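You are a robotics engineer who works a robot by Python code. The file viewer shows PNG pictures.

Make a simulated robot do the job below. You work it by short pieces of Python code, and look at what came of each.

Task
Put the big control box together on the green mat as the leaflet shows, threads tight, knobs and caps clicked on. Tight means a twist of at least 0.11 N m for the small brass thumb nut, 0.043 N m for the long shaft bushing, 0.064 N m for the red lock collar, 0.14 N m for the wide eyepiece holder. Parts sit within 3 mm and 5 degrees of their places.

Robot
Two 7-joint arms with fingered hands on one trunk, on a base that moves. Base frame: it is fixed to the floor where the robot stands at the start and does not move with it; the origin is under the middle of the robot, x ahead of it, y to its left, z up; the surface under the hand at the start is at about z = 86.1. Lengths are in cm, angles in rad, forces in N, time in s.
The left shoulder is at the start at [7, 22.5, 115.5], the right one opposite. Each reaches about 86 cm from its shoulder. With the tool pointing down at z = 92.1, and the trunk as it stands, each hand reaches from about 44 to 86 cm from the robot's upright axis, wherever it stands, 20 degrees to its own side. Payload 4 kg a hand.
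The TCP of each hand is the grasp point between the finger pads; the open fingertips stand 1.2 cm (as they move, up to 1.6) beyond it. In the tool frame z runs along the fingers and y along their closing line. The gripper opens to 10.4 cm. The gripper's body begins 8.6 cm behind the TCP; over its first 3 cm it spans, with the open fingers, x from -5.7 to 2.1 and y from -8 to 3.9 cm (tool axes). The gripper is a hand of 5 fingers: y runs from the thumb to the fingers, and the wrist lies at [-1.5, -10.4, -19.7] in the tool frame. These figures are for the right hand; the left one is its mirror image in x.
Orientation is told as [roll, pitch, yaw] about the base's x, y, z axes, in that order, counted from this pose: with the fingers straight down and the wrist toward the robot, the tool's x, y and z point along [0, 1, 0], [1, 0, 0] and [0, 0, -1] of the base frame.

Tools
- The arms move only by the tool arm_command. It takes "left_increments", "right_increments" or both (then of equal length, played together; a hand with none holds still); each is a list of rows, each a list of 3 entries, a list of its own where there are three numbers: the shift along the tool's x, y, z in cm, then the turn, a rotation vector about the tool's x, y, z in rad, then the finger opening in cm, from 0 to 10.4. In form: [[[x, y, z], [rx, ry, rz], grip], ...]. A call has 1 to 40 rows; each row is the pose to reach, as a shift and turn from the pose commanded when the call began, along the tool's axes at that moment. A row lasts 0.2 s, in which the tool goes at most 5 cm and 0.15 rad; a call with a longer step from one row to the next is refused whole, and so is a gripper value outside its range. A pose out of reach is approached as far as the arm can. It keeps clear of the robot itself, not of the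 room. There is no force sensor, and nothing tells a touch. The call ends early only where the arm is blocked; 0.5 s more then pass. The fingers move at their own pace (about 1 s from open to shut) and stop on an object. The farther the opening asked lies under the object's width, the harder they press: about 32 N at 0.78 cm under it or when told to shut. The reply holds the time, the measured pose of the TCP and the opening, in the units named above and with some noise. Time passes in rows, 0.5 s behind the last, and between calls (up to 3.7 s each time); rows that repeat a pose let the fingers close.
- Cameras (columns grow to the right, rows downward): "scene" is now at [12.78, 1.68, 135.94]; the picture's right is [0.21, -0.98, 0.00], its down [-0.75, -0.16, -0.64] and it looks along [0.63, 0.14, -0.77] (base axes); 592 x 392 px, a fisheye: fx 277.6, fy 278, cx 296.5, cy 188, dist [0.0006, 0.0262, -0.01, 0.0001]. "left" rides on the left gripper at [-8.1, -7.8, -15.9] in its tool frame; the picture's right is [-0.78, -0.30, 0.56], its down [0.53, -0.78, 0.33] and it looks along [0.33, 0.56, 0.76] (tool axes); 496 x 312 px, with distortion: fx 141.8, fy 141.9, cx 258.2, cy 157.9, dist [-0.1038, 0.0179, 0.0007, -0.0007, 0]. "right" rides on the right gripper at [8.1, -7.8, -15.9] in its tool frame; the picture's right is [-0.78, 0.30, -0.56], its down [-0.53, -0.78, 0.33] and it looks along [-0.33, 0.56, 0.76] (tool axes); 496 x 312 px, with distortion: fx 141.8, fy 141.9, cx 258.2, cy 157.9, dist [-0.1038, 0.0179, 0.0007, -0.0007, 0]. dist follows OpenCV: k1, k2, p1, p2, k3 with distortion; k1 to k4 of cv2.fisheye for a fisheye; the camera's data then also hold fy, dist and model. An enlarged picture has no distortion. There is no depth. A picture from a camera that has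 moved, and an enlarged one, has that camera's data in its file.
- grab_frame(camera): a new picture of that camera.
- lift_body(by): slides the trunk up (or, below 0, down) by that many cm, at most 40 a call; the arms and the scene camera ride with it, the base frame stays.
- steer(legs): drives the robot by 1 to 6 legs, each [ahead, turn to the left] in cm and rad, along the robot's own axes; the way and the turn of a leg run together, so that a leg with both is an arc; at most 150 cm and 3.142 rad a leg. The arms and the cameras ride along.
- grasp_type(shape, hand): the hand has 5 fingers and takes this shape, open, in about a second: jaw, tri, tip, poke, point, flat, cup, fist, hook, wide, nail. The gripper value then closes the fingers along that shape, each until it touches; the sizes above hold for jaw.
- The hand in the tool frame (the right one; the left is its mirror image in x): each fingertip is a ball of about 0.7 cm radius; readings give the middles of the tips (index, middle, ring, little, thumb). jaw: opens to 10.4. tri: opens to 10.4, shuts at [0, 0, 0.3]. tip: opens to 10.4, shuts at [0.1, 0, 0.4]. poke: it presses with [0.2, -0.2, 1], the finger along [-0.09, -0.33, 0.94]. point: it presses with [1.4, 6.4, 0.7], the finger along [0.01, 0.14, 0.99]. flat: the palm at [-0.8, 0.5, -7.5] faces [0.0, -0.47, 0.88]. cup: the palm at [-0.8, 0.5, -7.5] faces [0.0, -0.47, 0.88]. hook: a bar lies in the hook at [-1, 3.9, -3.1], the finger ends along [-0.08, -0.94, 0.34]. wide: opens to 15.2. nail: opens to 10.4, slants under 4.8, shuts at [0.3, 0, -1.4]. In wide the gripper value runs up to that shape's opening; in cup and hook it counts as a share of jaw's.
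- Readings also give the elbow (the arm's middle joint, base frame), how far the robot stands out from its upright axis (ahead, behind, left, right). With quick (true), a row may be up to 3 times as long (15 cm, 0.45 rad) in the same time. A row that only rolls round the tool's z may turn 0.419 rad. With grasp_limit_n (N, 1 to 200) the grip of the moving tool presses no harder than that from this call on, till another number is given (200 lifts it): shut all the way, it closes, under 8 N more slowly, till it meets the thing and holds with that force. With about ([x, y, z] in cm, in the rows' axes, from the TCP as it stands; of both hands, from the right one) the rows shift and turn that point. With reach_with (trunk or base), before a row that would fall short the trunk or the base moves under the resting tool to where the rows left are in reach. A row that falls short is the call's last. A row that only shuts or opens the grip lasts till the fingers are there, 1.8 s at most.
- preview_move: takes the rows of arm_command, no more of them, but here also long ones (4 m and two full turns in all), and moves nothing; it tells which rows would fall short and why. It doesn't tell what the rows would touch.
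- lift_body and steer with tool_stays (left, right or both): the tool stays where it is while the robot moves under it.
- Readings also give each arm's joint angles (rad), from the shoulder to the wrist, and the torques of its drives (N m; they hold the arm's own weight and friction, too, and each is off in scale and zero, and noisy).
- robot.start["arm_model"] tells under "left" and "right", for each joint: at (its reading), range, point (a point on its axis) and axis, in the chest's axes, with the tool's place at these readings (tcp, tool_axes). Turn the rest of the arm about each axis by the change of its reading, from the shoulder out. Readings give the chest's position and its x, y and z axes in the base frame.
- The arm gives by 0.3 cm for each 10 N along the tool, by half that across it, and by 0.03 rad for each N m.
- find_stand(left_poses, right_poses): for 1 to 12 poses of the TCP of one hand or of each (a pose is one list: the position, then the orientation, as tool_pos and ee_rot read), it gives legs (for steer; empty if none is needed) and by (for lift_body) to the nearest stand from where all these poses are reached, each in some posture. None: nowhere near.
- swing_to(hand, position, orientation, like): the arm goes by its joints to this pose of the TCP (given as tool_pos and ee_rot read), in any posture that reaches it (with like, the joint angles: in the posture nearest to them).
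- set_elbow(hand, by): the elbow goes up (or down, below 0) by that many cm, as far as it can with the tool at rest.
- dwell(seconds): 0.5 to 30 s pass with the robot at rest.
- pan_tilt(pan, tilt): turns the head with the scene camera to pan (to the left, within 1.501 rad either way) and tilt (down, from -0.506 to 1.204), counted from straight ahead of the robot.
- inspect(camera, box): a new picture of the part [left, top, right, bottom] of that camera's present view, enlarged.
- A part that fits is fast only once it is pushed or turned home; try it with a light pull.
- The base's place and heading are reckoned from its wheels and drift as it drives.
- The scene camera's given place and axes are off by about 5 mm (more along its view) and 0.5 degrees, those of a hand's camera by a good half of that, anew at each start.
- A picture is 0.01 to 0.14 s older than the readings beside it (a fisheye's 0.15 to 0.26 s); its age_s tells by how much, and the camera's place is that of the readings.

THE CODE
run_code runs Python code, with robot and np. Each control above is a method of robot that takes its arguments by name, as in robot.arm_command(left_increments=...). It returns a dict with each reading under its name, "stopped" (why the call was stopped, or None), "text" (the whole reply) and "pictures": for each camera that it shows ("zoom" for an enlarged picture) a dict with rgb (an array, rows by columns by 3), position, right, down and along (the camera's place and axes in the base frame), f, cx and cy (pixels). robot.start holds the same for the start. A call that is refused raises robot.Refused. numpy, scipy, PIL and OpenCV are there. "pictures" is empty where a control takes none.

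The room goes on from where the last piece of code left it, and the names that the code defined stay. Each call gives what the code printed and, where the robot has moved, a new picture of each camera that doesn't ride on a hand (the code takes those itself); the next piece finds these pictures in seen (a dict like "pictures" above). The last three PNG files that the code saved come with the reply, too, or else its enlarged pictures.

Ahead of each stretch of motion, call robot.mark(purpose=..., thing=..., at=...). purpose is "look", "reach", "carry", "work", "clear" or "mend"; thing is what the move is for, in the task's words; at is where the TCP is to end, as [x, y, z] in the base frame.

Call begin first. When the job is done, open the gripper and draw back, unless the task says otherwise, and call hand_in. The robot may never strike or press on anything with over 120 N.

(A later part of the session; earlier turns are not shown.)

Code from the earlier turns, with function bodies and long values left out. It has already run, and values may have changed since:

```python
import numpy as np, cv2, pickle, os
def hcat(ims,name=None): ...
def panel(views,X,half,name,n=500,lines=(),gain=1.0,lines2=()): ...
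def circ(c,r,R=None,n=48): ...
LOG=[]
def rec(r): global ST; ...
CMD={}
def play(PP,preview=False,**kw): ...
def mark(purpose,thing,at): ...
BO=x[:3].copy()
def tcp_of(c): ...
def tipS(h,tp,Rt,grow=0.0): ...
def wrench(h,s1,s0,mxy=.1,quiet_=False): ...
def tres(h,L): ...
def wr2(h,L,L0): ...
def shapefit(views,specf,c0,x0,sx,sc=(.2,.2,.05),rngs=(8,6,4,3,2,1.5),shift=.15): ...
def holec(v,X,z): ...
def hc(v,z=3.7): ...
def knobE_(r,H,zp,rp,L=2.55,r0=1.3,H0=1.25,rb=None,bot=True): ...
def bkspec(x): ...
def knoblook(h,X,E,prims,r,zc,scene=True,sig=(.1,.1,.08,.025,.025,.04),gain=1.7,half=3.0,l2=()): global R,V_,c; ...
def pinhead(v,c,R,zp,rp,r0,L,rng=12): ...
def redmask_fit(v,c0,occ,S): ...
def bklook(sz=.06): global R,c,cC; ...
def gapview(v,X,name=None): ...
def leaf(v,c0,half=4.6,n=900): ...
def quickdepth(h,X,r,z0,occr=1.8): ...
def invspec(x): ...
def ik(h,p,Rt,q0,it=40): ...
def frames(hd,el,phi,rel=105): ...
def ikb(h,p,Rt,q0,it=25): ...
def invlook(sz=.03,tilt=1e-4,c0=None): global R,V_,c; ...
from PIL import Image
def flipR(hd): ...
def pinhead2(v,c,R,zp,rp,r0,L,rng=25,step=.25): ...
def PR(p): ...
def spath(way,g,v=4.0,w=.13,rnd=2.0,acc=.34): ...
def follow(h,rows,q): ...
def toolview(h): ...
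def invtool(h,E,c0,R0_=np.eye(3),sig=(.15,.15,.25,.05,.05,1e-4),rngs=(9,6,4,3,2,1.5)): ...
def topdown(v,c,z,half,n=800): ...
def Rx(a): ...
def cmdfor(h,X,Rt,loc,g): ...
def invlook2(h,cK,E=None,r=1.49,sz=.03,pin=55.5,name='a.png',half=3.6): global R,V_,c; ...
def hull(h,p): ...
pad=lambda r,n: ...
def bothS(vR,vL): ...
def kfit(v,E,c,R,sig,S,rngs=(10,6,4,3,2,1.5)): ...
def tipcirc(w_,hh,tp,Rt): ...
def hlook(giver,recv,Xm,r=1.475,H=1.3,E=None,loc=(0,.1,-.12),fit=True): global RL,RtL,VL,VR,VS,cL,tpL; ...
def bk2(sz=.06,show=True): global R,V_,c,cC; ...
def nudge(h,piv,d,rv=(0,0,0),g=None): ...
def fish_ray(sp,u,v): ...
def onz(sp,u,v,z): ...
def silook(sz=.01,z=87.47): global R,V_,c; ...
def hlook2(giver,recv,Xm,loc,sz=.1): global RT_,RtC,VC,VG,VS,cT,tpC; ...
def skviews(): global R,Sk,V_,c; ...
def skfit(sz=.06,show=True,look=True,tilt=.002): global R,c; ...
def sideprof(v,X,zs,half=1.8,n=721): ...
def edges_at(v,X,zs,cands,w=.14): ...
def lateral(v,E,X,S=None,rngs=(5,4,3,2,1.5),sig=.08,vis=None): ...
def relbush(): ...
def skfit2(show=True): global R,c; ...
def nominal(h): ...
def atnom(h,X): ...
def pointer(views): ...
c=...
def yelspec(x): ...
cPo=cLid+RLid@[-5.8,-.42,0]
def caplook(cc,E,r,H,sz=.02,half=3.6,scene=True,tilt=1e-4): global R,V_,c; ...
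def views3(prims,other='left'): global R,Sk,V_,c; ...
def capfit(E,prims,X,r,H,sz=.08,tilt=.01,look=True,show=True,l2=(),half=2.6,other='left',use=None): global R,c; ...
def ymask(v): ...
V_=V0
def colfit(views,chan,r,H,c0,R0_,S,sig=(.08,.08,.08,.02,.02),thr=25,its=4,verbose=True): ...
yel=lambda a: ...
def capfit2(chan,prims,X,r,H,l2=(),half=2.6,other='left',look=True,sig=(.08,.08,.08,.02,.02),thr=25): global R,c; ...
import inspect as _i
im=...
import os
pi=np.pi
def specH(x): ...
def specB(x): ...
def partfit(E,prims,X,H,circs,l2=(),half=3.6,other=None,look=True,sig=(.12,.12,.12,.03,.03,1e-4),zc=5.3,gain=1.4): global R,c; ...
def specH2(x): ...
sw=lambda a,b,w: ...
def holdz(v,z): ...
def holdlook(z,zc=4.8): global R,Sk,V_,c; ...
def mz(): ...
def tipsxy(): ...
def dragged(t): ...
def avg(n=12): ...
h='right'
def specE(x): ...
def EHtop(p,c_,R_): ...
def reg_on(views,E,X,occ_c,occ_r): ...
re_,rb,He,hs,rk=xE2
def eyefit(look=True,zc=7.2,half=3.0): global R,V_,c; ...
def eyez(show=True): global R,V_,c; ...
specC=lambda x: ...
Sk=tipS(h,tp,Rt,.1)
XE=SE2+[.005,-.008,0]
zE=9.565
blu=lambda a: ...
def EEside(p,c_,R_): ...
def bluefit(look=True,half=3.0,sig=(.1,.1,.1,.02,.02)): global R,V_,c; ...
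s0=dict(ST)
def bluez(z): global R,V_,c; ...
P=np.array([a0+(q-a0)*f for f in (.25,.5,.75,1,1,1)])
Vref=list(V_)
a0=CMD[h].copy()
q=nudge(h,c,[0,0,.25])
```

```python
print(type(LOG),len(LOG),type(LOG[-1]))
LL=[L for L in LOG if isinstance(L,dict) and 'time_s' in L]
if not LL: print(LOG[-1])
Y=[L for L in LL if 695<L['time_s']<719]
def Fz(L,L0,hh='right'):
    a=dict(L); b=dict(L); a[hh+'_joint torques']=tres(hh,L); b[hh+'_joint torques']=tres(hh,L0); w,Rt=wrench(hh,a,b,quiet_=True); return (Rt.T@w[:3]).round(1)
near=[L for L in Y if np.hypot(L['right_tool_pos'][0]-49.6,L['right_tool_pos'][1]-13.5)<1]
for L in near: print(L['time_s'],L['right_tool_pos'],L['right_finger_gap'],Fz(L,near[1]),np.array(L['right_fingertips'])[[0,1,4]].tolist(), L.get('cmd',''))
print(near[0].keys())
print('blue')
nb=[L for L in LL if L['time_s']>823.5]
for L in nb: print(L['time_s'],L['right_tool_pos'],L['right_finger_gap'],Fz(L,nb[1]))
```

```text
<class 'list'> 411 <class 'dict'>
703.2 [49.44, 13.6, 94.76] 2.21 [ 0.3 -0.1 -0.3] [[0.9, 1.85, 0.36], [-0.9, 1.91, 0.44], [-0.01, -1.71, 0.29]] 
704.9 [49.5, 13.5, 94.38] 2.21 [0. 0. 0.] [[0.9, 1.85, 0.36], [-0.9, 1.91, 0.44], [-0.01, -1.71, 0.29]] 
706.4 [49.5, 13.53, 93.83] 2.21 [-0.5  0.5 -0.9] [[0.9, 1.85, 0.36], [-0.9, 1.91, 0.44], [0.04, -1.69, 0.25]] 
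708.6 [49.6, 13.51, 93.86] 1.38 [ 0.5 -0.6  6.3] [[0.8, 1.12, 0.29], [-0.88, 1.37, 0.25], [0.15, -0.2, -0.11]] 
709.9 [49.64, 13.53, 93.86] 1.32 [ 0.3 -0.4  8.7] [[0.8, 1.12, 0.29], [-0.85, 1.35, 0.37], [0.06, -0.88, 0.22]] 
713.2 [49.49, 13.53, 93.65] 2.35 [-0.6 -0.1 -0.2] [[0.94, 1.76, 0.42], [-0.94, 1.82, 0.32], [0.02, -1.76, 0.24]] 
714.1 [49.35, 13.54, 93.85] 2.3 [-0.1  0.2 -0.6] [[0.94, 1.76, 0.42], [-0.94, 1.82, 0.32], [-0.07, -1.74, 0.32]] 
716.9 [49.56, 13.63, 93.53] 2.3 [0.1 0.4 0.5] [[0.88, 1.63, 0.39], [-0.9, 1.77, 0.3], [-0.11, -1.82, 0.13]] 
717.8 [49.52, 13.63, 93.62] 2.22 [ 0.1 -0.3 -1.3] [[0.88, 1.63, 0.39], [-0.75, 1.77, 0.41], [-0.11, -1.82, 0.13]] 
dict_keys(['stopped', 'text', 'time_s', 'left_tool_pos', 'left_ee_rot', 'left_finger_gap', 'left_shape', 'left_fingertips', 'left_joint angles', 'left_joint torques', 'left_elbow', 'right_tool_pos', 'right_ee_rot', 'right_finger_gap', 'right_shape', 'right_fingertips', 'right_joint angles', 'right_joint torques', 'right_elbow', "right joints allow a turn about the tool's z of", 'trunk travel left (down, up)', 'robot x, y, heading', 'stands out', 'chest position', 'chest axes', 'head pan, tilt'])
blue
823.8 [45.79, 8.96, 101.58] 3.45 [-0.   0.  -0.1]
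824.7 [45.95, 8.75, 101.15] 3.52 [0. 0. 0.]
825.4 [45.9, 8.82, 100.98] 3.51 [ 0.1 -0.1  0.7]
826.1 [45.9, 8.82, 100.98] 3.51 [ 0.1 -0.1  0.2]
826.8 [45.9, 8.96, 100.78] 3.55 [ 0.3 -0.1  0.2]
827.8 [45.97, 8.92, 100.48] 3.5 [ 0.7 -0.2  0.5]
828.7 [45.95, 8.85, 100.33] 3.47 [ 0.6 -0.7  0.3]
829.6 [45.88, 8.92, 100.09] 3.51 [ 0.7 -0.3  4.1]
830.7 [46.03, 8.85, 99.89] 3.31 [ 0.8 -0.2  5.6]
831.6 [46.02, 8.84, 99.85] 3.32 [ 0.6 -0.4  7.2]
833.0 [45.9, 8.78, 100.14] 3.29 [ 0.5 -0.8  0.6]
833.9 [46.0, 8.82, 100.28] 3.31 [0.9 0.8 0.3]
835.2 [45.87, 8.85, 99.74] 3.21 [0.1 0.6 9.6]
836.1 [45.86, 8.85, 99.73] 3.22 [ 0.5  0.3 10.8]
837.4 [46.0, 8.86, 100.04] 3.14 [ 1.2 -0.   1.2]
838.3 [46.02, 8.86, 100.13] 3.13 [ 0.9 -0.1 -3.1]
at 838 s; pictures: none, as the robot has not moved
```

```python
import glob,json
fs=sorted([f for f in os.listdir('.') if f[0].isdigit()],key=lambda f:int(f.split('_')[0]))
print(len(fs),fs[-3:])
selF=[f for f in fs if 8560<=int(f.split('_')[0])<=8737]
im=Image.open(selF[-1]); print(im.info)
```

```text
0 []
Traceback (most recent call last):
  File "code480", line 5, in <module>
    im=Image.open(selF[-1]); print(im.info)
                  ~~~~^^^^
IndexError: list index out of range
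at 838 s; pictures: none, as the robot has not moved
```

```python
print(os.listdir('.')[:40])
vv={k:x for k,x in list(globals().items()) if (isinstance(x,dict) and 'rgb' in x and 'cam' in x) or (isinstance(x,list) and x and isinstance(x[0],dict) and 'rgb' in x[0])}
for k,x in vv.items():
    xs=x if isinstance(x,list) else [x]
    print(k,[(w_.get('cam'),np.round(w_['position'],1).tolist()) for w_ in xs[:3]],len(xs))
```

```text
['now.json', 'lib13.py', '.link', 'lib9.py', 't.png', 'lib3.py', '.new', 'lib12.py', 'a.png', 'lib4.py', '.mark', 'lib8.py', 'c.png', 'lib11.py', 'right_now.png', '.shown', 'z3.png', 'z1.png', 'lib10.py', 'lib6.py', 'd.png', 'lib15.py', 'V0.pkl', 'lib.py', 'scene_now.png', 'lib14.py', 'lib2.py', 'printed.txt', 'lib5.py', 'lib7.py', 'pics', 'left_now.png', 'z2.png', 'b.png']
V0 [('right', [53.0, 24.0, 110.2]), ('scene', [15.1, 4.6, 136.7]), ('left', [42.0, 50.1, 114.5])] 3
lf [('scene', [14.9, 5.3, 135.8])] 1
VV [('right', [58.2, 15.0, 109.2]), ('scene', [15.2, 4.5, 136.8])] 2
b2 [('scene', [15.1, 4.5, 136.9])] 1
vv [('left', [48.6, -2.3, 113.4]), ('scene', [15.1, 4.5, 136.7])] 2
REFRAW [('scene', [12.8, 1.7, 135.9]), ('left', [42.5, 14.9, 137.2]), ('right', [40.0, -9.9, 135.4])] 3
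REF [('scene', [12.9, 0.9, 136.7]), ('left', [42.0, 14.8, 137.4]), ('right', [40.3, -9.9, 135.0])] 3
cs_ [('scene', [15.1, 4.6, 136.7])] 1
cr [('right', [53.6, -12.5, 107.7])] 1
v [('right', [55.7, 2.5, 104.4])] 1
VA [('scene', [13.0, 0.9, 136.7]), ('left', [42.0, 14.8, 137.4]), ('right', [40.3, -9.8, 135.0])] 6
vs [('scene', [15.1, 4.6, 137.0])] 1
cl2 [('left', [44.4, 20.8, 122.2])] 1
u [('scene', [14.9, 5.4, 135.8])] 1
cr2 [('right', [48.2, -4.1, 105.0])] 1
cs2 [('scene', [15.2, 4.5, 136.9])] 1
vl [('left', [34.2, 41.7, 121.4])] 1
vl2 [('left', [44.5, 20.8, 122.2])] 1
vr [('right', [66.1, -21.5, 110.3])] 1
VB [('right', [56.1, -4.2, 109.2]), ('right', [56.1, -4.1, 109.3]), ('right', [56.2, -4.1, 109.2])] 5
vsP [(None, [41.2, 19.1, 112.2]), (None, [15.1, 4.6, 136.6]), (None, [66.1, -6.1, 119.5])] 3
u1 [('left', [31.6, 12.7, 109.7])] 1
u2 [('scene', [15.4, 4.3, 136.8])] 1
u3 [('right', [66.1, -6.1, 119.5])] 1
Vs [('left', [49.4, 19.9, 111.9]), ('left', [50.4, 19.5, 111.8]), ('left', [51.3, 19.1, 111.8])] 6
Vs2 [('left', [54.6, 16.7, 111.8]), ('left', [55.2, 15.8, 111.8])] 2
v2 [('left', [34.8, 16.1, 109.7])] 1
ur [('right', [46.4, -4.1, 103.0])] 1
us [('scene', [15.3, 4.6, 136.8])] 1
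ur2 [('right', [77.7, -11.0, 103.8])] 1
us2 [('scene', [15.1, 4.6, 136.2])] 1
V_ [('right', [45.3, 19.5, 115.7]), ('scene', [15.1, 4.5, 137.0]), ('left', [34.3, 41.8, 121.3])] 3
v0 [('right', [58.2, 15.0, 109.2])] 1
ul [('left', [57.1, 19.5, 103.8])] 1
v3 [('right', [74.7, -12.8, 108.6])] 1
u0 [('scene', [15.2, 4.6, 136.7])] 1
W_ [('right', [58.2, 15.0, 109.2]), ('right', [59.2, 14.3, 109.2]), ('right', [60.1, 13.2, 109.2])] 6
vA [('right', [60.6, -0.7, 109.2])] 1
vB [('right', [60.6, -0.5, 109.0])] 1
G_ [('right', [54.7, 9.2, 110.8]), ('right', [54.7, 9.2, 110.7]), ('right', [54.7, 9.2, 109.9])] 3
U_ [('scene', [15.2, 4.6, 136.9]), ('scene', [15.1, 4.6, 136.9]), ('scene', [15.0, 4.5, 136.9])] 5
VR [('right', [65.2, 3.5, 110.0])] 1
VL [('left', [43.6, 32.8, 114.9])] 1
VS [('scene', [15.2, 4.6, 136.3])] 1
Vprev [('left', [45.6, 14.6, 110.8]), ('scene', [15.1, 4.5, 136.6])] 2
Vh [('scene', [15.1, 4.5, 137.0]), ('left', [34.2, 41.7, 121.4])] 2
Vp [('right', [53.1, 23.9, 109.4]), ('scene', [15.0, 4.6, 136.7]), ('left', [41.9, 50.1, 114.6])] 3
Vn [('right', [53.1, 23.9, 109.0]), ('scene', [15.1, 4.6, 136.7]), ('left', [42.0, 50.1, 114.5])] 3
Vq [('right', [62.5, 6.3, 109.6]), ('scene', [15.1, 4.5, 136.5]), ('left', [41.9, 50.1, 114.5])] 3
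vb [('scene', [15.2, 4.4, 137.0])] 1
VG [('left', [43.5, 34.9, 114.0])] 1
VC [('right', [65.1, 5.0, 108.6])] 1
Va [('right', [53.0, 23.8, 109.4]), ('scene', [15.0, 4.6, 136.8]), ('left', [41.9, 50.0, 114.5])] 3
Vr [('right', [62.6, 6.3, 109.8]), ('scene', [15.1, 4.5, 136.5]), ('left', [42.0, 50.1, 114.5])] 3
Vs3 [('left', [55.6, 15.3, 111.8]), ('left', [56.0, 14.5, 111.9]), ('left', [56.5, 13.5, 111.8])] 3
Vref [('right', [45.2, 19.4, 115.4]), ('scene', [15.0, 4.5, 137.0]), ('left', [34.1, 41.8, 121.3])] 3
at 838 s; pictures: none, as the robot has not moved
```

```python
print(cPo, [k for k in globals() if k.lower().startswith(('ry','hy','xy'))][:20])
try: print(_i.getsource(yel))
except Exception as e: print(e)
rY,HY=1.36,.94
for k in ('rY','HY','xY','primsY'):
    if k in globals(): print(k, np.round(globals()[k],3) if k!='primsY' else (np.abs(primsY[0][:,0]).max(),primsY[0][:,2].min()))
```

```text
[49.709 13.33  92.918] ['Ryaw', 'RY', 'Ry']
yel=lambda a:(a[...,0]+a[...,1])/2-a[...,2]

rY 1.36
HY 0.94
at 838 s; pictures: none, as the robot has not moved
```

```python
def yfit(views,z,name=None,r=None):
    S_=tipS('right',*tcp_of(views[0]),.12) if views[0]['cam']=='right' else Sk
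    c_,R_=colfit(views,yel,r or rY,HY,np.r_[cPo[:2],BO[2]+z],np.eye(3),S_,(.05,.05,.12,.02,.02),25,verbose=False)
    tp_=tcp_of(views[0])[0] if views[0]['cam']=='right' else np.zeros(3)
    print(name,'top',(c_-np.r_[cPo[:2],BO[2]]).round(3),'lean',np.degrees(R_[:2,2]).round(1),'tcp z %.2f'%(tp_[2]-BO[2])); return c_,R_
rows_=[]
for nm,z in (('V0',3.9),('Va',3.2),('Vp',3.1),('Vn',3.1)):
    VVv=globals()[nm]; c_,R_=yfit(VVv,z,nm)
    rows_.append(np.hstack([np.array(panel([w_],np.r_[cPo[:2],BO[2]+2.9],2.6,None,480,gain=1.1,lines=[circ(c_,rY,R_),circ(c_-HY*R_[:,2],rY,R_)],lines2=[circ(cPo,1.15)])) for w_ in VVv]))
c_,R_=yfit(V_,3.1,'now')
Image.fromarray(np.vstack(rows_)).save('a.png')
hcat([panel([w_],np.r_[cPo[:2],BO[2]+2.7],2.2,None,640,gain=1.1,lines=[circ(c_,rY,R_),circ(c_-HY*R_[:,2],rY,R_)]) for w_ in V_],'b.png')
```

```text
V0 top [-0.113  0.038  4.045] lean [ 0.5 -0. ] tcp z 4.61
Va top [ 0.02  -0.016  3.152] lean [0.1 0.7] tcp z 3.76
Vp top [-0.022  0.039  3.232] lean [1.  0.3] tcp z 3.79
Vn top [-0.092 -0.035  3.071] lean [ 0.4 -0.4] tcp z 3.43
now top [ 0.104 -0.03   3.001] lean [ 0.7 -1.1] tcp z 10.00
at 838 s; pictures: a.png, b.png
```

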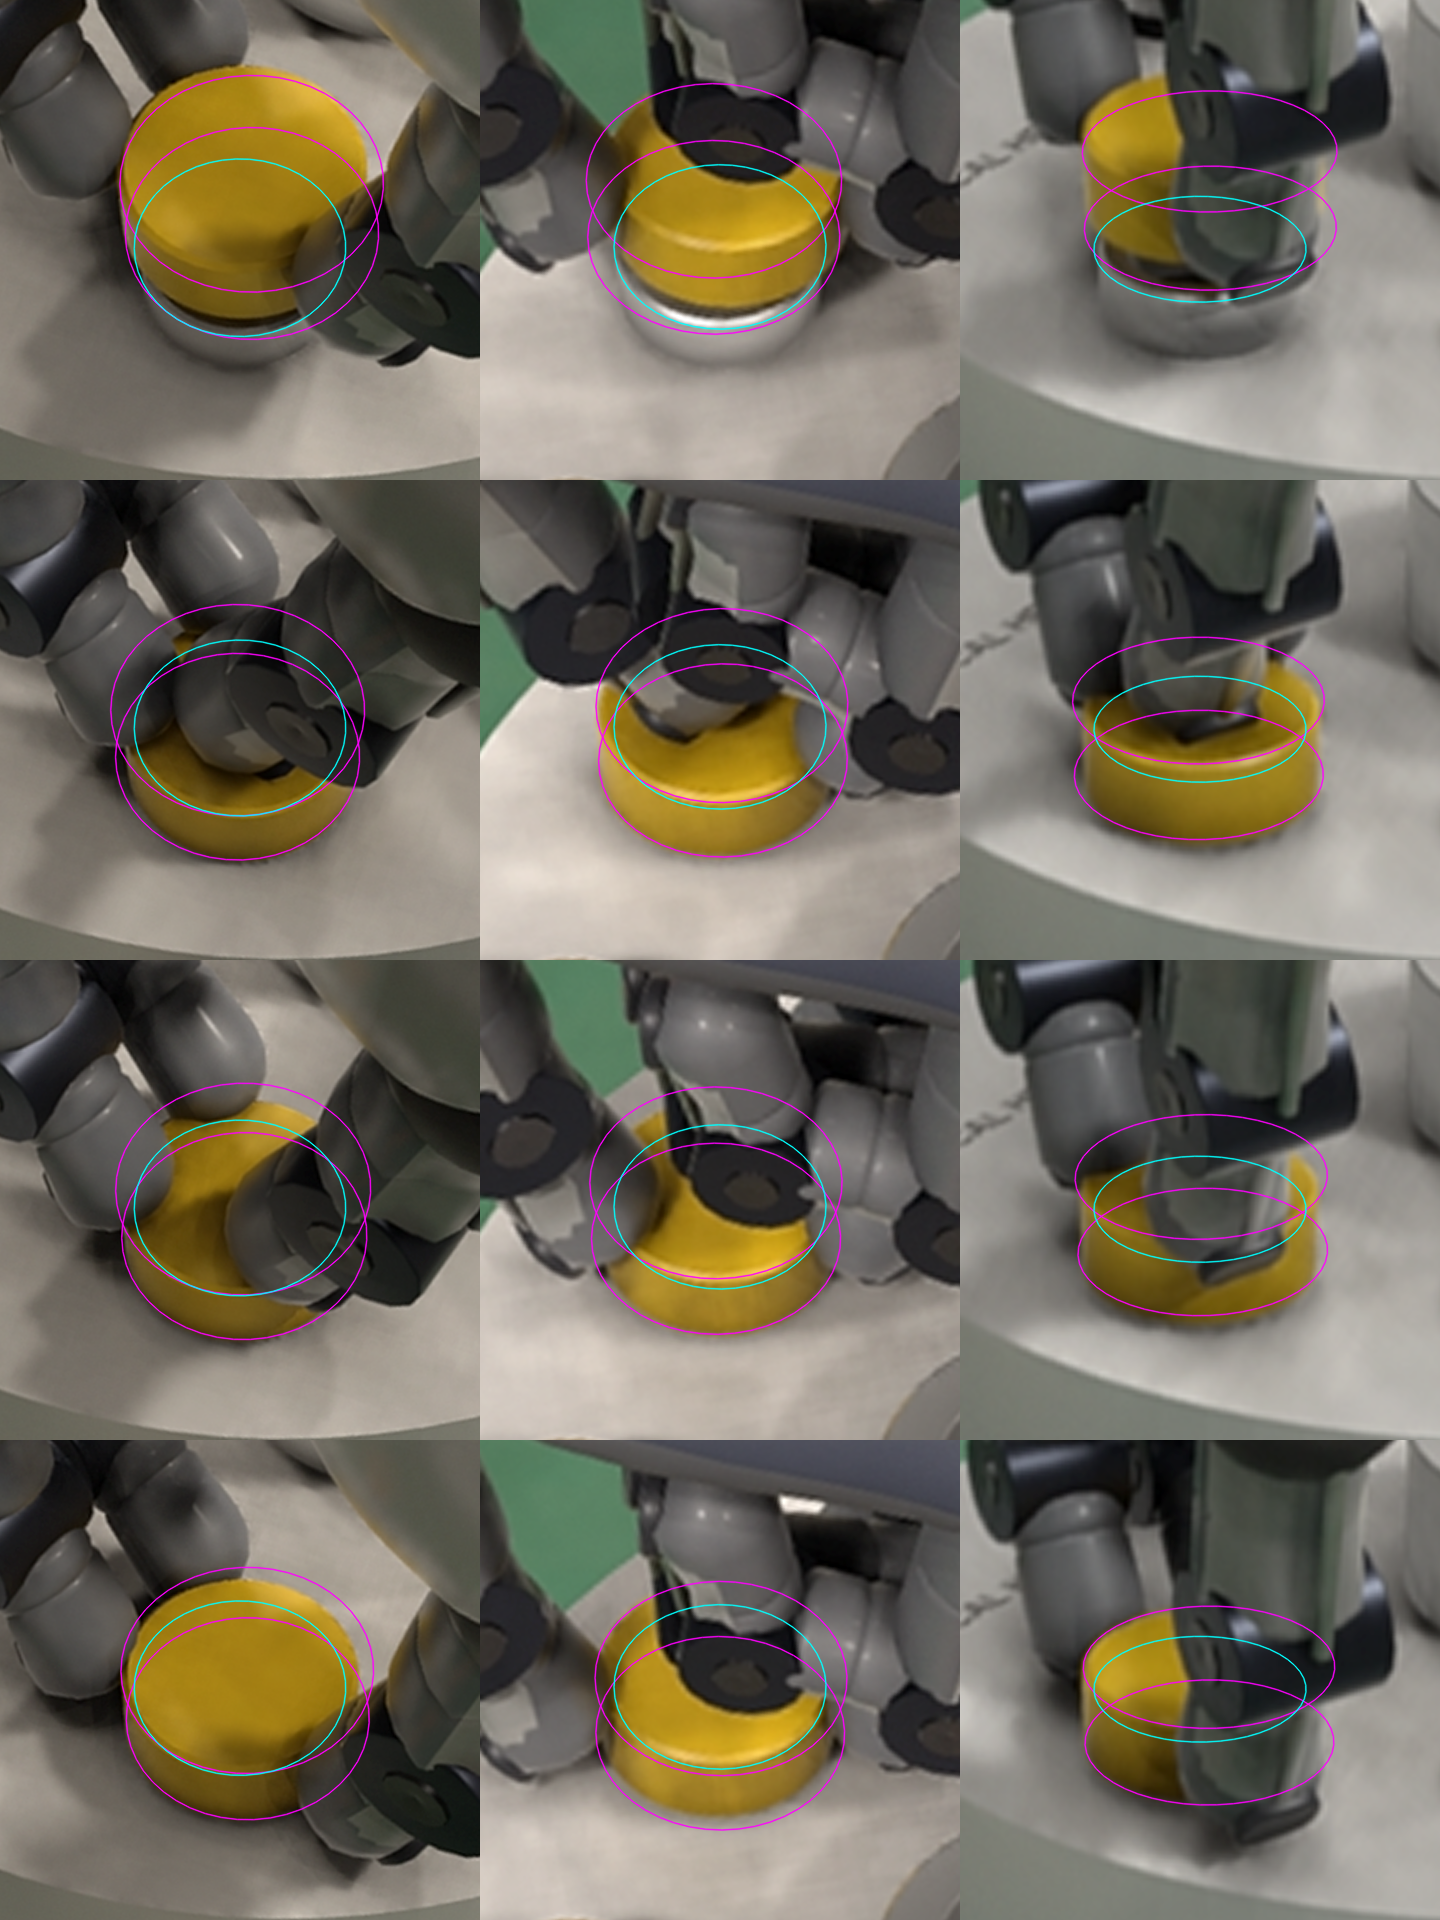

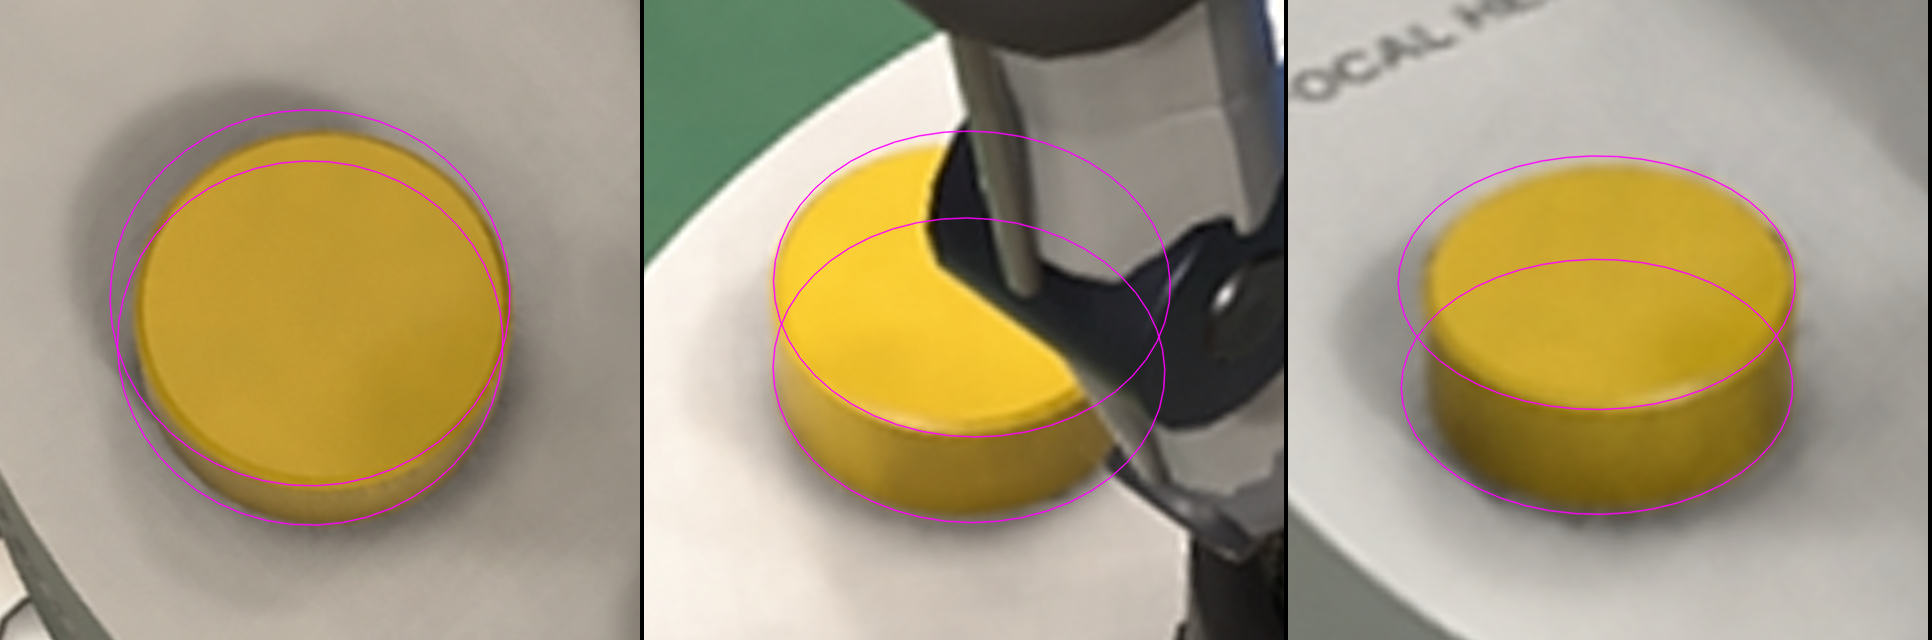

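```python
Xy=np.r_[cPo[:2],BO[2]]
specY=lambda x:([(-.03,x[0],pi*.52,pi*1.48),(-x[1],x[0],-pi*.45,pi*.45)],[(x[0],-.8,-.15)])
cY1,xY1=shapefit([V_[0],V_[2]],specY,Xy+[0,0,3.05],np.array([1.27,.94]),np.array([.05,.05]),sc=(.1,.1,.15),shift=.005); print((cY1-Xy).round(3))
rY=xY1[0]
for r_ in (1.25,1.27,1.29):
    for HY in (.90,.95): yfit(V_,3.05,'now r%.2f H%.2f'%(r_,HY),r_)
HY=.94
for nm,z in (('V0',4.1),('Va',3.1),('Vp',3.1),('Vn',3.1)): yfit(globals()[nm],z,nm,1.27)
c_,R_=yfit(V_,3.05,'now',1.27)
hcat([panel([w_],np.r_[cPo[:2],BO[2]+2.7],2.0,None,640,gain=1.1,lines=[circ(c_,1.27,R_),circ(c_-HY*R_[:,2],1.27,R_)],lines2=[circ(np.r_[c_[:2],BO[2]+2],1.27)]) for w_ in V_],'b.png')
```

```text
fit: [('51/55', 0.34), ('50/55', 0.23)]
[49.686 13.334 93.173  1.275  0.93   0.002  0.001 -0.   ]
[-0.022  0.004  3.055]
now r1.25 H0.90 top [-0.049  0.045  3.076] lean [-0.4  0.9] tcp z 10.00
now r1.25 H0.95 top [-0.038  0.035  3.104] lean [0.3 0.1] tcp z 10.00
now r1.27 H0.90 top [-0.033  0.022  3.068] lean [0.  0.3] tcp z 10.00
now r1.27 H0.95 top [-0.025  0.014  3.09 ] lean [ 0.9 -0.3] tcp z 10.00
now r1.29 H0.90 top [-0.015  0.007  3.049] lean [ 0.6 -0.3] tcp z 10.00
now r1.29 H0.95 top [-0.003 -0.002  3.069] lean [ 1.1 -1.2] tcp z 10.00
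V0 top [-0.037 -0.017  4.273] lean [0.3 1. ] tcp z 4.61
Va top [-0.015  0.034  3.081] lean [ 0.1 -0. ] tcp z 3.76
Vp top [0.011 0.024 3.079] lean [ 0.3 -0.1] tcp z 3.79
Vn top [-0.009  0.026  3.077] lean [-0.3 -0.1] tcp z 3.43
now top [-0.024  0.013  3.08 ] lean [ 0.7 -0.3] tcp z 10.00
at 838 s; pictures: b.png
```

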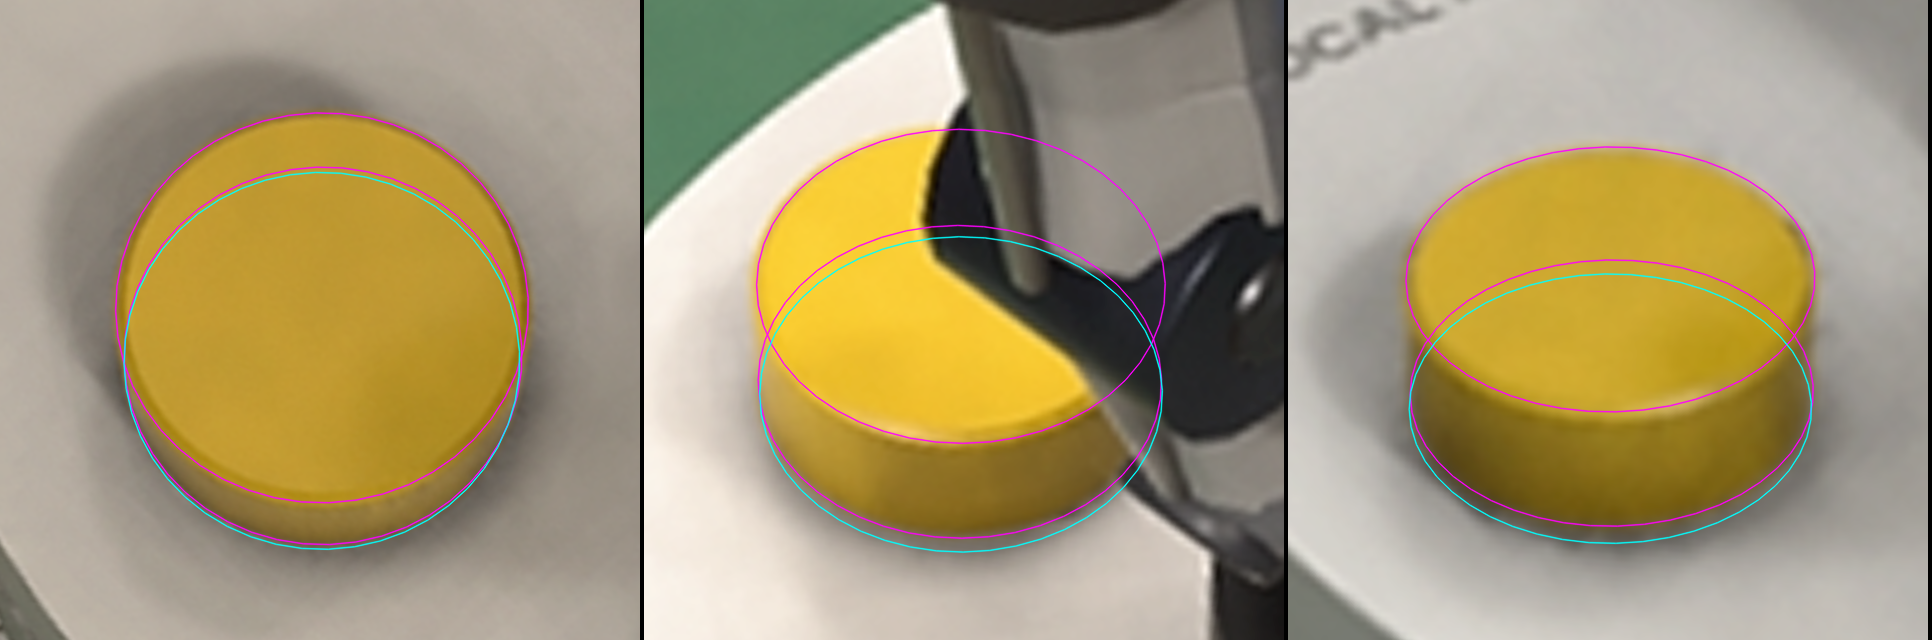

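```python
specP=lambda x:([(-.02,x[0],pi*.55,pi*1.45),(0,x[1],0,2*pi),(-x[2],x[0],-pi*.42,pi*.42)],[(x[0],-.7,-.15)])
ims=[]
for nm in ('Vq','Vr'):
    VVv=globals()[nm]
    try:
        cp,xp=shapefit(VVv,specP,Xy+[0,0,2.8],np.array([1.1,.8,.8]),np.array([.1,.2,.1]),sc=(.1,.1,.15),shift=.005,rngs=(10,8,6,4,3,2,1.5)); print(nm,(cp-Xy).round(3),xp.round(3))
        ims.append(np.hstack([np.array(panel([w_],Xy+[0,0,2.5],1.8,None,600,gain=1.0,lines=[circ(cp,xp[0]),circ(cp,xp[1])],lines2=[circ(cp-[0,0,xp[2]],xp[0])])) for w_ in VVv]))
    except Exception as e: print(nm,e)
Image.fromarray(np.vstack(ims)).save('a.png')
```

```text
fit: [('50/75', 0.4), ('63/75', 0.29), ('59/75', 0.27)]
[49.695 13.342 92.917  1.096  0.805  0.757  0.    -0.001  0.    -0.    -0.    -0.   ]
Vq [-0.014  0.012  2.799] [1.096 0.805 0.757]
  fit: [('53/75', 0.4), ('63/75', 0.34), ('60/75', 0.28)]
[49.699 13.342 92.916  1.093  0.804  0.758 -0.001  0.    -0.     0.    -0.001  0.   ]
Vr [-0.01   0.012  2.798] [1.093 0.804 0.758]
at 838 s; pictures: a.png
```

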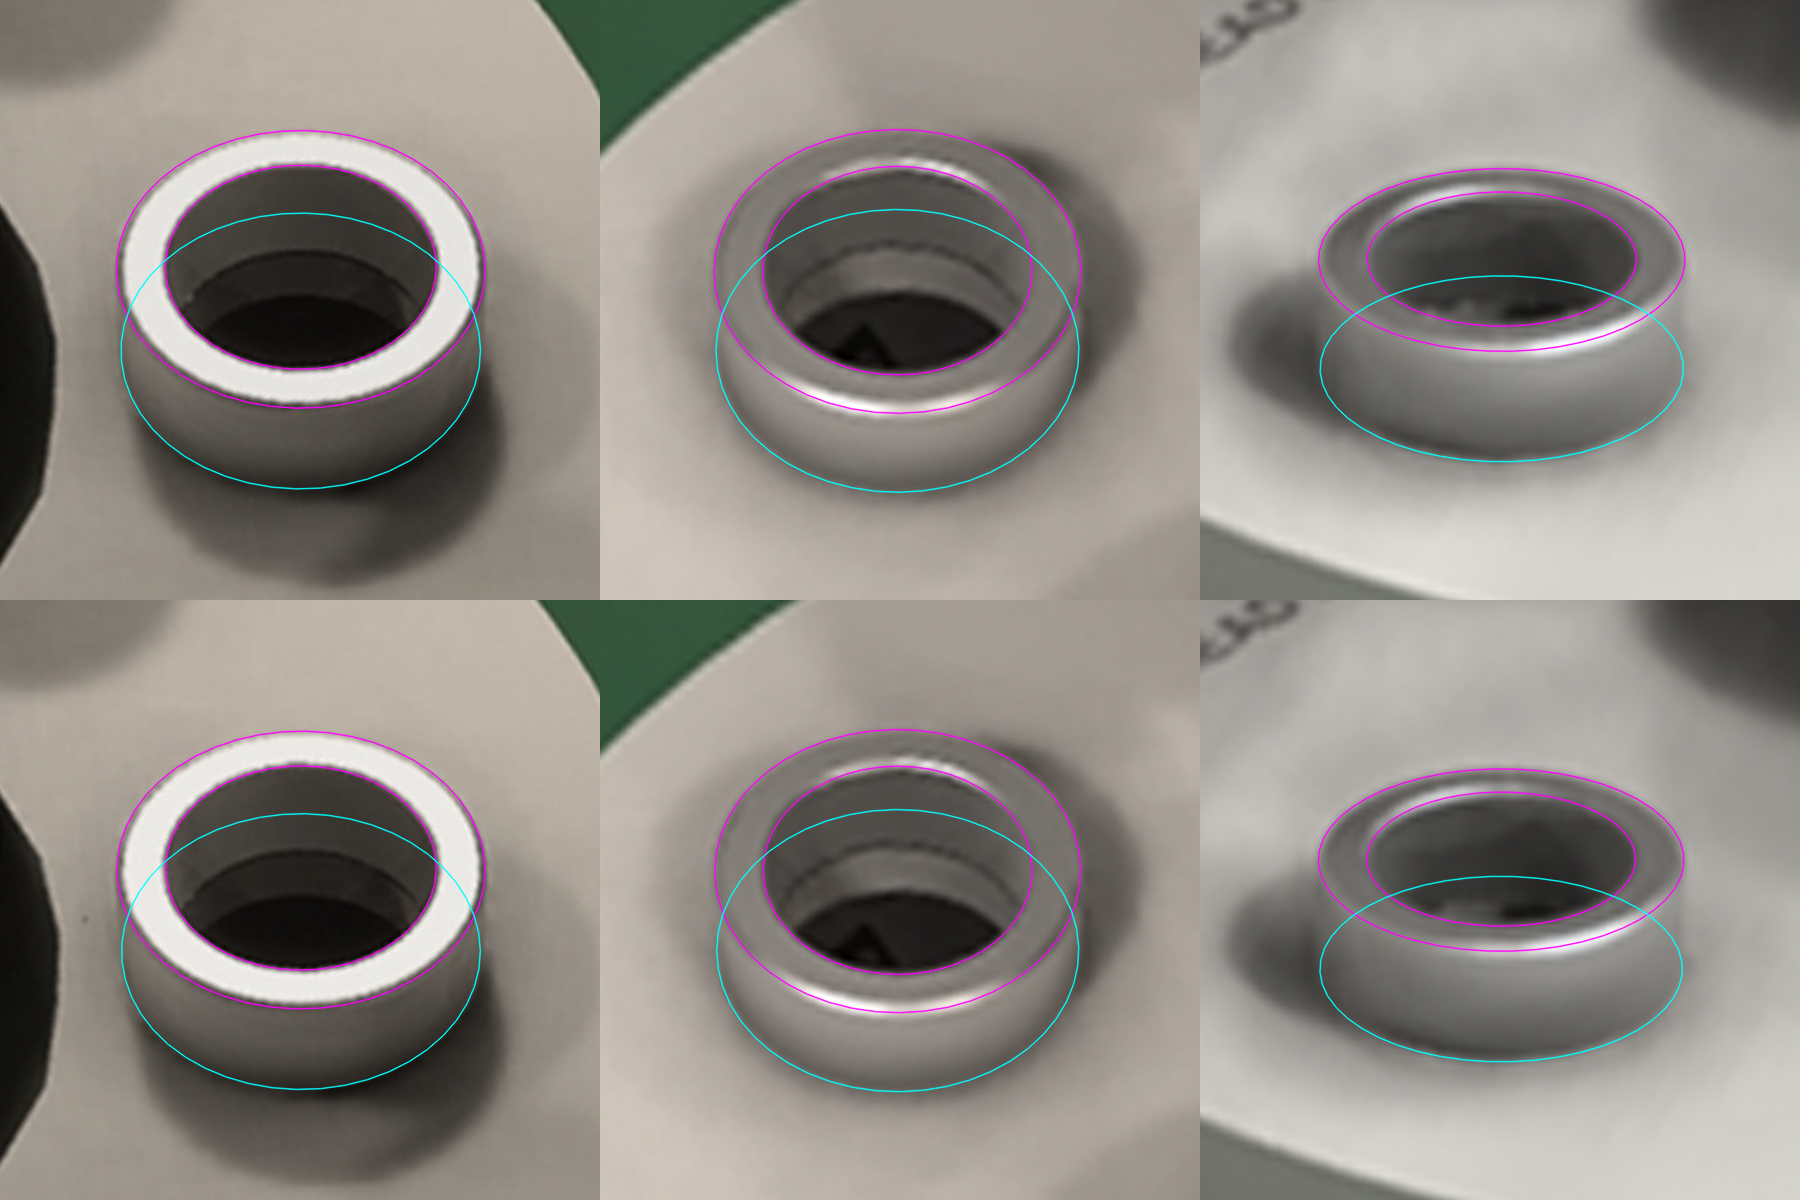

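```python
fs=sorted(os.listdir('pics'),key=lambda f:int(f.split('_')[0]) if f.split('_')[0].isdigit() else -1)
print(len(fs),fs[:3],fs[-3:])
selF=[f for f in fs if f.split('_')[0].isdigit() and 8480<=int(f.split('_')[0])<=8737]
if selF:
    print(Image.open('pics/'+selF[-1]).info)
```

```text
19804 ['000_scene.png', '000_left.json', '000_left.png'] ['10356_zoom.json', '10357_scene.png', '10357_scene.json']
Traceback (most recent call last):
  File "code486", line 5, in <module>
    print(Image.open('pics/'+selF[-1]).info)
          ~~~~~~~~~~^^^^^^^^^^^^^^^^^^
PIL.UnidentifiedImageError: cannot identify image file 'pics/8737_zoom.json'
at 838 s; pictures: none, as the robot has not moved
```

```python
js=[f for f in selF if f.endswith('.json')]
print(open('pics/'+js[-1]).read()[:700])
for f in js:
    d=json.load(open('pics/'+f))
    if f.endswith('scene.json'): print('  --',f)
    elif d['position'][1]>45 or (20<d['position'][1]<26): print(f,np.round(d['position'],2).tolist(),round(d.get('f',0)),end=' | ')
```

```text
5] 915 | 8498_zoom.json [42.53, 49.7, 114.5] 851 | 8499_zoom.json [42.53, 49.7, 114.5] 798 | 8500_zoom.json [42.53, 49.7, 114.5] 835 | 8501_zoom.json [42.53, 49.7, 114.5] 776 | 8502_zoom.json [42.53, 49.7, 114.5] 754 | 8503_zoom.json [42.53, 49.7, 114.5] 768 | 8504_zoom.json [42.53, 49.7, 114.5] 731 | 8505_zoom.json [42.53, 49.7, 114.5] 760 |   -- 8506_scene.json
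8508_right.json [53.09, 24.11, 109.89] 142 | 8509_zoom.json [53.09, 24.11, 109.89] 924 | 8510_zoom.json [53.09, 24.11, 109.89] 930 | 8511_zoom.json [53.09, 24.11, 109.89] 854 | 8512_zoom.json [53.09, 24.11, 109.89] 992 | 8513_zoom.json [53.09, 24.11, 109.89] 994 | 8514_zoom.json [53.09, 24.11, 109.89] 908 | 8515_zoom.json [53.09, 24.11, 109.89] 1003 | 8516_zoom.json [53.09, 24.11, 109.89] 1007 | 8517_zoom.json [53.09, 24.11, 109.89] 920 | 8518_zoom.json [53.09, 24.11, 109.89] 961 | 8519_zoom.json [53.09, 24.11, 109.89] 967 | 8520_zoom.json [53.09, 24.11, 109.89] 894 | 8521_zoom.json [53.09, 24.11, 109.89] 883 | 8522_zoom.json [53.09, 24.11, 109.89] 890 | 8523_zoom.json [53.09, 24.11, 109.89] 812 |   -- 8524_scene.json
8531_left.json [42.64, 49.77, 114.45] 142 | 8532_zoom.json [42.64, 49.77, 114.45] 977 | 8533_zoom.json [42.64, 49.77, 114.45] 924 | 8534_zoom.json [42.64, 49.77, 114.45] 915 | 8535_zoom.json [42.64, 49.77, 114.45] 851 | 8536_zoom.json [42.64, 49.77, 114.45] 798 | 8537_zoom.json [42.64, 49.77, 114.45] 835 | 8538_zoom.json [42.64, 49.77, 114.45] 776 | 8539_zoom.json [42.64, 49.77, 114.45] 754 | 8540_zoom.json [42.64, 49.77, 114.45] 768 | 8541_zoom.json [42.64, 49.77, 114.45] 731 | 8542_zoom.json [42.64, 49.77, 114.45] 760 |   -- 8543_scene.json
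8545_right.json [53.12, 24.12, 109.9] 142 | 8546_zoom.json [53.12, 24.12, 109.9] 924 | 8547_zoom.json [53.12, 24.12, 109.9] 930 | 8548_zoom.json [53.12, 24.12, 109.9] 852 | 8549_zoom.json [53.12, 24.12, 109.9] 992 | 8550_zoom.json [53.12, 24.12, 109.9] 994 | 8551_zoom.json [53.12, 24.12, 109.9] 905 | 8552_zoom.json [53.12, 24.12, 109.9] 1003 | 8553_zoom.json [53.12, 24.12, 109.9] 1005 | 8554_zoom.json [53.12, 24.12, 109.9] 917 | 8555_zoom.json [53.12, 24.12, 109.9] 961 | 8556_zoom.json [53.12, 24.12, 109.9] 965 | 8557_zoom.json [53.12, 24.12, 109.9] 892 | 8558_zoom.json [53.12, 24.12, 109.9] 883 | 8559_zoom.json [53.12, 24.12, 109.9] 888 | 8560_zoom.json [53.12, 24.12, 109.9] 810 |   -- 8561_scene.json
8568_left.json [42.61, 49.77, 114.49] 142 | 8569_zoom.json [42.61, 49.77, 114.49] 977 | 8570_zoom.json [42.61, 49.77, 114.49] 924 | 8571_zoom.json [42.61, 49.77, 114.49] 915 | 8572_zoom.json [42.61, 49.77, 114.49] 851 | 8573_zoom.json [42.61, 49.77, 114.49] 798 | 8574_zoom.json [42.61, 49.77, 114.49] 835 | 8575_zoom.json [42.61, 49.77, 114.49] 776 | 8576_zoom.json [42.61, 49.77, 114.49] 754 | 8577_zoom.json [42.61, 49.77, 114.49] 768 | 8578_zoom.json [42.61, 49.77, 114.49] 731 | 8579_zoom.json [42.61, 49.77, 114.49] 760 |   -- 8580_scene.json
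8582_right.json [53.09, 24.08, 109.45] 142 | 8583_zoom.json [53.09, 24.08, 109.45] 924 | 8584_zoom.json [53.09, 24.08, 109.45] 926 | 8585_zoom.json [53.09, 24.08, 109.45] 848 | 8586_zoom.json [53.09, 24.08, 109.45] 990 | 8587_zoom.json [53.09, 24.08, 109.45] 992 | 8588_zoom.json [53.09, 24.08, 109.45] 900 | 8589_zoom.json [53.09, 24.08, 109.45] 1003 | 8590_zoom.json [53.09, 24.08, 109.45] 1005 | 8591_zoom.json [53.09, 24.08, 109.45] 912 | 8592_zoom.json [53.09, 24.08, 109.45] 963 | 8593_zoom.json [53.09, 24.08, 109.45] 965 | 8594_zoom.json [53.09, 24.08, 109.45] 886 | 8595_zoom.json [53.09, 24.08, 109.45] 885 | 8596_zoom.json [53.09, 24.08, 109.45] 887 | 8597_zoom.json [53.09, 24.08, 109.45] 807 |   -- 8598_scene.json
8605_left.json [42.6, 49.76, 114.47] 142 | 8606_zoom.json [42.6, 49.76, 114.47] 977 | 8607_zoom.json [42.6, 49.76, 114.47] 924 | 8608_zoom.json [42.6, 49.76, 114.47] 915 | 8609_zoom.json [42.6, 49.76, 114.47] 851 | 8610_zoom.json [42.6, 49.76, 114.47] 798 | 8611_zoom.json [42.6, 49.76, 114.47] 835 | 8612_zoom.json [42.6, 49.76, 114.47] 776 | 8613_zoom.json [42.6, 49.76, 114.47] 754 | 8614_zoom.json [42.6, 49.76, 114.47] 768 | 8615_zoom.json [42.6, 49.76, 114.47] 731 | 8616_zoom.json [42.6, 49.76, 114.47] 760 |   -- 8617_scene.json
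8619_right.json [53.06, 24.23, 109.75] 142 | 8620_zoom.json [53.06, 24.23, 109.75] 922 | 8621_zoom.json [53.06, 24.23, 109.75] 928 | 8622_zoom.json [53.06, 24.23, 109.75] 851 | 8623_zoom.json [53.06, 24.23, 109.75] 990 | 8624_zoom.json [53.06, 24.23, 109.75] 992 | 8625_zoom.json [53.06, 24.23, 109.75] 906 | 8626_zoom.json [53.06, 24.23, 109.75] 1003 | 8627_zoom.json [53.06, 24.23, 109.75] 1005 | 8628_zoom.json [53.06, 24.23, 109.75] 919 | 8629_zoom.json [53.06, 24.23, 109.75] 965 | 8630_zoom.json [53.06, 24.23, 109.75] 969 | 8631_zoom.json [53.06, 24.23, 109.75] 893 | 8632_zoom.json [53.06, 24.23, 109.75] 888 | 8633_zoom.json [53.06, 24.23, 109.75] 894 | 8634_zoom.json [53.06, 24.23, 109.75] 814 |   -- 8635_scene.json
8642_left.json [42.59, 49.77, 114.47] 142 | 8643_zoom.json [42.59, 49.77, 114.47] 977 | 8644_zoom.json [42.59, 49.77, 114.47] 924 | 8645_zoom.json [42.59, 49.77, 114.47] 915 | 8646_zoom.json [42.59, 49.77, 114.47] 851 | 8647_zoom.json [42.59, 49.77, 114.47] 798 | 8648_zoom.json [42.59, 49.77, 114.47] 835 | 8649_zoom.json [42.59, 49.77, 114.47] 776 | 8650_zoom.json [42.59, 49.77, 114.47] 754 | 8651_zoom.json [42.59, 49.77, 114.47] 768 | 8652_zoom.json [42.59, 49.77, 114.47] 731 | 8653_zoom.json [42.59, 49.77, 114.47] 760 |   -- 8654_scene.json
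8656_right.json [53.17, 24.32, 109.39] 142 | 8657_zoom.json [53.17, 24.32, 109.39] 924 | 8658_zoom.json [53.17, 24.32, 109.39] 924 | 8659_zoom.json [53.17, 24.32, 109.39] 844 | 8660_zoom.json [53.17, 24.32, 109.39] 988 | 8661_zoom.json [53.17, 24.32, 109.39] 988 | 8662_zoom.json [53.17, 24.32, 109.39] 897 | 8663_zoom.json [53.17, 24.32, 109.39] 1005 | 8664_zoom.json [53.17, 24.32, 109.39] 1005 | 8665_zoom.json [53.17, 24.32, 109.39] 911 | 8666_zoom.json [53.17, 24.32, 109.39] 967 | 8667_zoom.json [53.17, 24.32, 109.39] 967 | 8668_zoom.json [53.17, 24.32, 109.39] 885 | 8669_zoom.json [53.17, 24.32, 109.39] 888 | 8670_zoom.json [53.17, 24.32, 109.39] 888 | 8671_zoom.json [53.17, 24.32, 109.39] 809 |   -- 8672_scene.json
8679_left.json [42.58, 49.76, 114.47] 142 | 8680_zoom.json [42.58, 49.76, 114.47] 977 | 8681_zoom.json [42.58, 49.76, 114.47] 924 | 8682_zoom.json [42.58, 49.76, 114.47] 915 | 8683_zoom.json [42.58, 49.76, 114.47] 851 | 8684_zoom.json [42.58, 49.76, 114.47] 798 | 8685_zoom.json [42.58, 49.76, 114.47] 835 | 8686_zoom.json [42.58, 49.76, 114.47] 776 | 8687_zoom.json [42.58, 49.76, 114.47] 754 | 8688_zoom.json [42.58, 49.76, 114.47] 768 | 8689_zoom.json [42.58, 49.76, 114.47] 731 | 8690_zoom.json [42.58, 49.76, 114.47] 760 | 8692_right.json [53.27, 24.11, 109.42] 142 | 8693_zoom.json [53.27, 24.11, 109.42] 926 | 8694_zoom.json [53.27, 24.11, 109.42] 926 | 8695_zoom.json [53.27, 24.11, 109.42] 848 | 8696_zoom.json [53.27, 24.11, 109.42] 990 | 8697_zoom.json [53.27, 24.11, 109.42] 990 | 8698_zoom.json [53.27, 24.11, 109.42] 900 | 8699_zoom.json [53.27, 24.11, 109.42] 1005 | 8700_zoom.json [53.27, 24.11, 109.42] 1005 | 8701_zoom.json [53.27, 24.11, 109.42] 912 | 8702_zoom.json [53.27, 24.11, 109.42] 963 | 8703_zoom.json [53.27, 24.11, 109.42] 965 | 8704_zoom.json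 [53.27, 24.11, 109.42] 886 | 8705_zoom.json [53.27, 24.11, 109.42] 887 | 8706_zoom.json [53.27, 24.11, 109.42] 885 | 8707_zoom.json [53.27, 24.11, 109.42] 807 |   -- 8708_scene.json
8715_left.json [42.59, 49.76, 114.47] 142 | 8716_zoom.json [42.59, 49.76, 114.47] 977 | 8717_zoom.json [42.59, 49.76, 114.47] 924 | 8718_zoom.json [42.59, 49.76, 114.47] 915 | 8719_zoom.json [42.59, 49.76, 114.47] 851 | 8720_zoom.json [42.59, 49.76, 114.47] 798 | 8721_zoom.json [42.59, 49.76, 114.47] 835 | 8722_zoom.json [42.59, 49.76, 114.47] 776 | 8723_zoom.json [42.59, 49.76, 114.47] 754 | 8724_zoom.json [42.59, 49.76, 114.47] 768 | 8725_zoom.json [42.59, 49.76, 114.47] 731 | 8726_zoom.json [42.59, 49.76, 114.47] 760 |   -- 8727_scene.json
  -- 8729_scene.json
at 838 s; pictures: none, as the robot has not moved
```

```python
def loadv(n):
    d=json.load(open('pics/%d_zoom.json'%n)); d={k:(np.array(x) if isinstance(x,list) else x) for k,x in d.items()}; d['rgb']=np.array(Image.open('pics/%d_zoom.png'%n).convert('RGB')); return d
def best(n0,n1):
    b=None
    for n in range(n0,n1):
        d=loadv(n); m=yel(d['rgb'].astype(np.float32))>70; q=Xy+[0,0,2.7]-d['position']; z=q@d['along']; u_=d['cx']+d['f']*(q@d['right'])/z; v_=d['cy']+d['f']*(q@d['down'])/z
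        s=min(u_,d['rgb'].shape[1]-u_,v_,d['rgb'].shape[0]-v_)
        if b is None or s>b[0]: b=(s,n,d,u_,v_)
    return b
T1=[];T2=[]; uv0=None
for nl in (8605,8642,8679,8715):
    s,n,d,u_,v_=best(nl+1,nl+12)
    if uv0 is None: uv0=(u_,v_)
    M=np.float32([[5,0,240-5*uv0[0]],[0,5,240-5*uv0[1]]]); T1.append(cv2.warpAffine(d['rgb'],M,(480,480),flags=cv2.INTER_CUBIC)); print(n,round(s),end=' ')
uv0=None
for ns in (8598,8635,8672,8708):
    s,n,d,u_,v_=best(ns+1,ns+7)
    if uv0 is None: uv0=(u_,v_)
    M=np.float32([[3,0,240-3*u_],[0,3,240-3*v_]]); T2.append(cv2.warpAffine(d['rgb'],M,(480,480),flags=cv2.INTER_CUBIC)); print(n,round(s),end=' ')
im=np.vstack([np.hstack(T1),np.hstack(T2)]).copy()
for y in range(0,480,40): im[y,::4]=(255,0,255)
Image.fromarray(im).save('a.png')
```

```text
8608 93 8645 94 8682 94 8718 94 8600 156 8637 156 8674 155 8710 155
at 838 s; pictures: a.png
```

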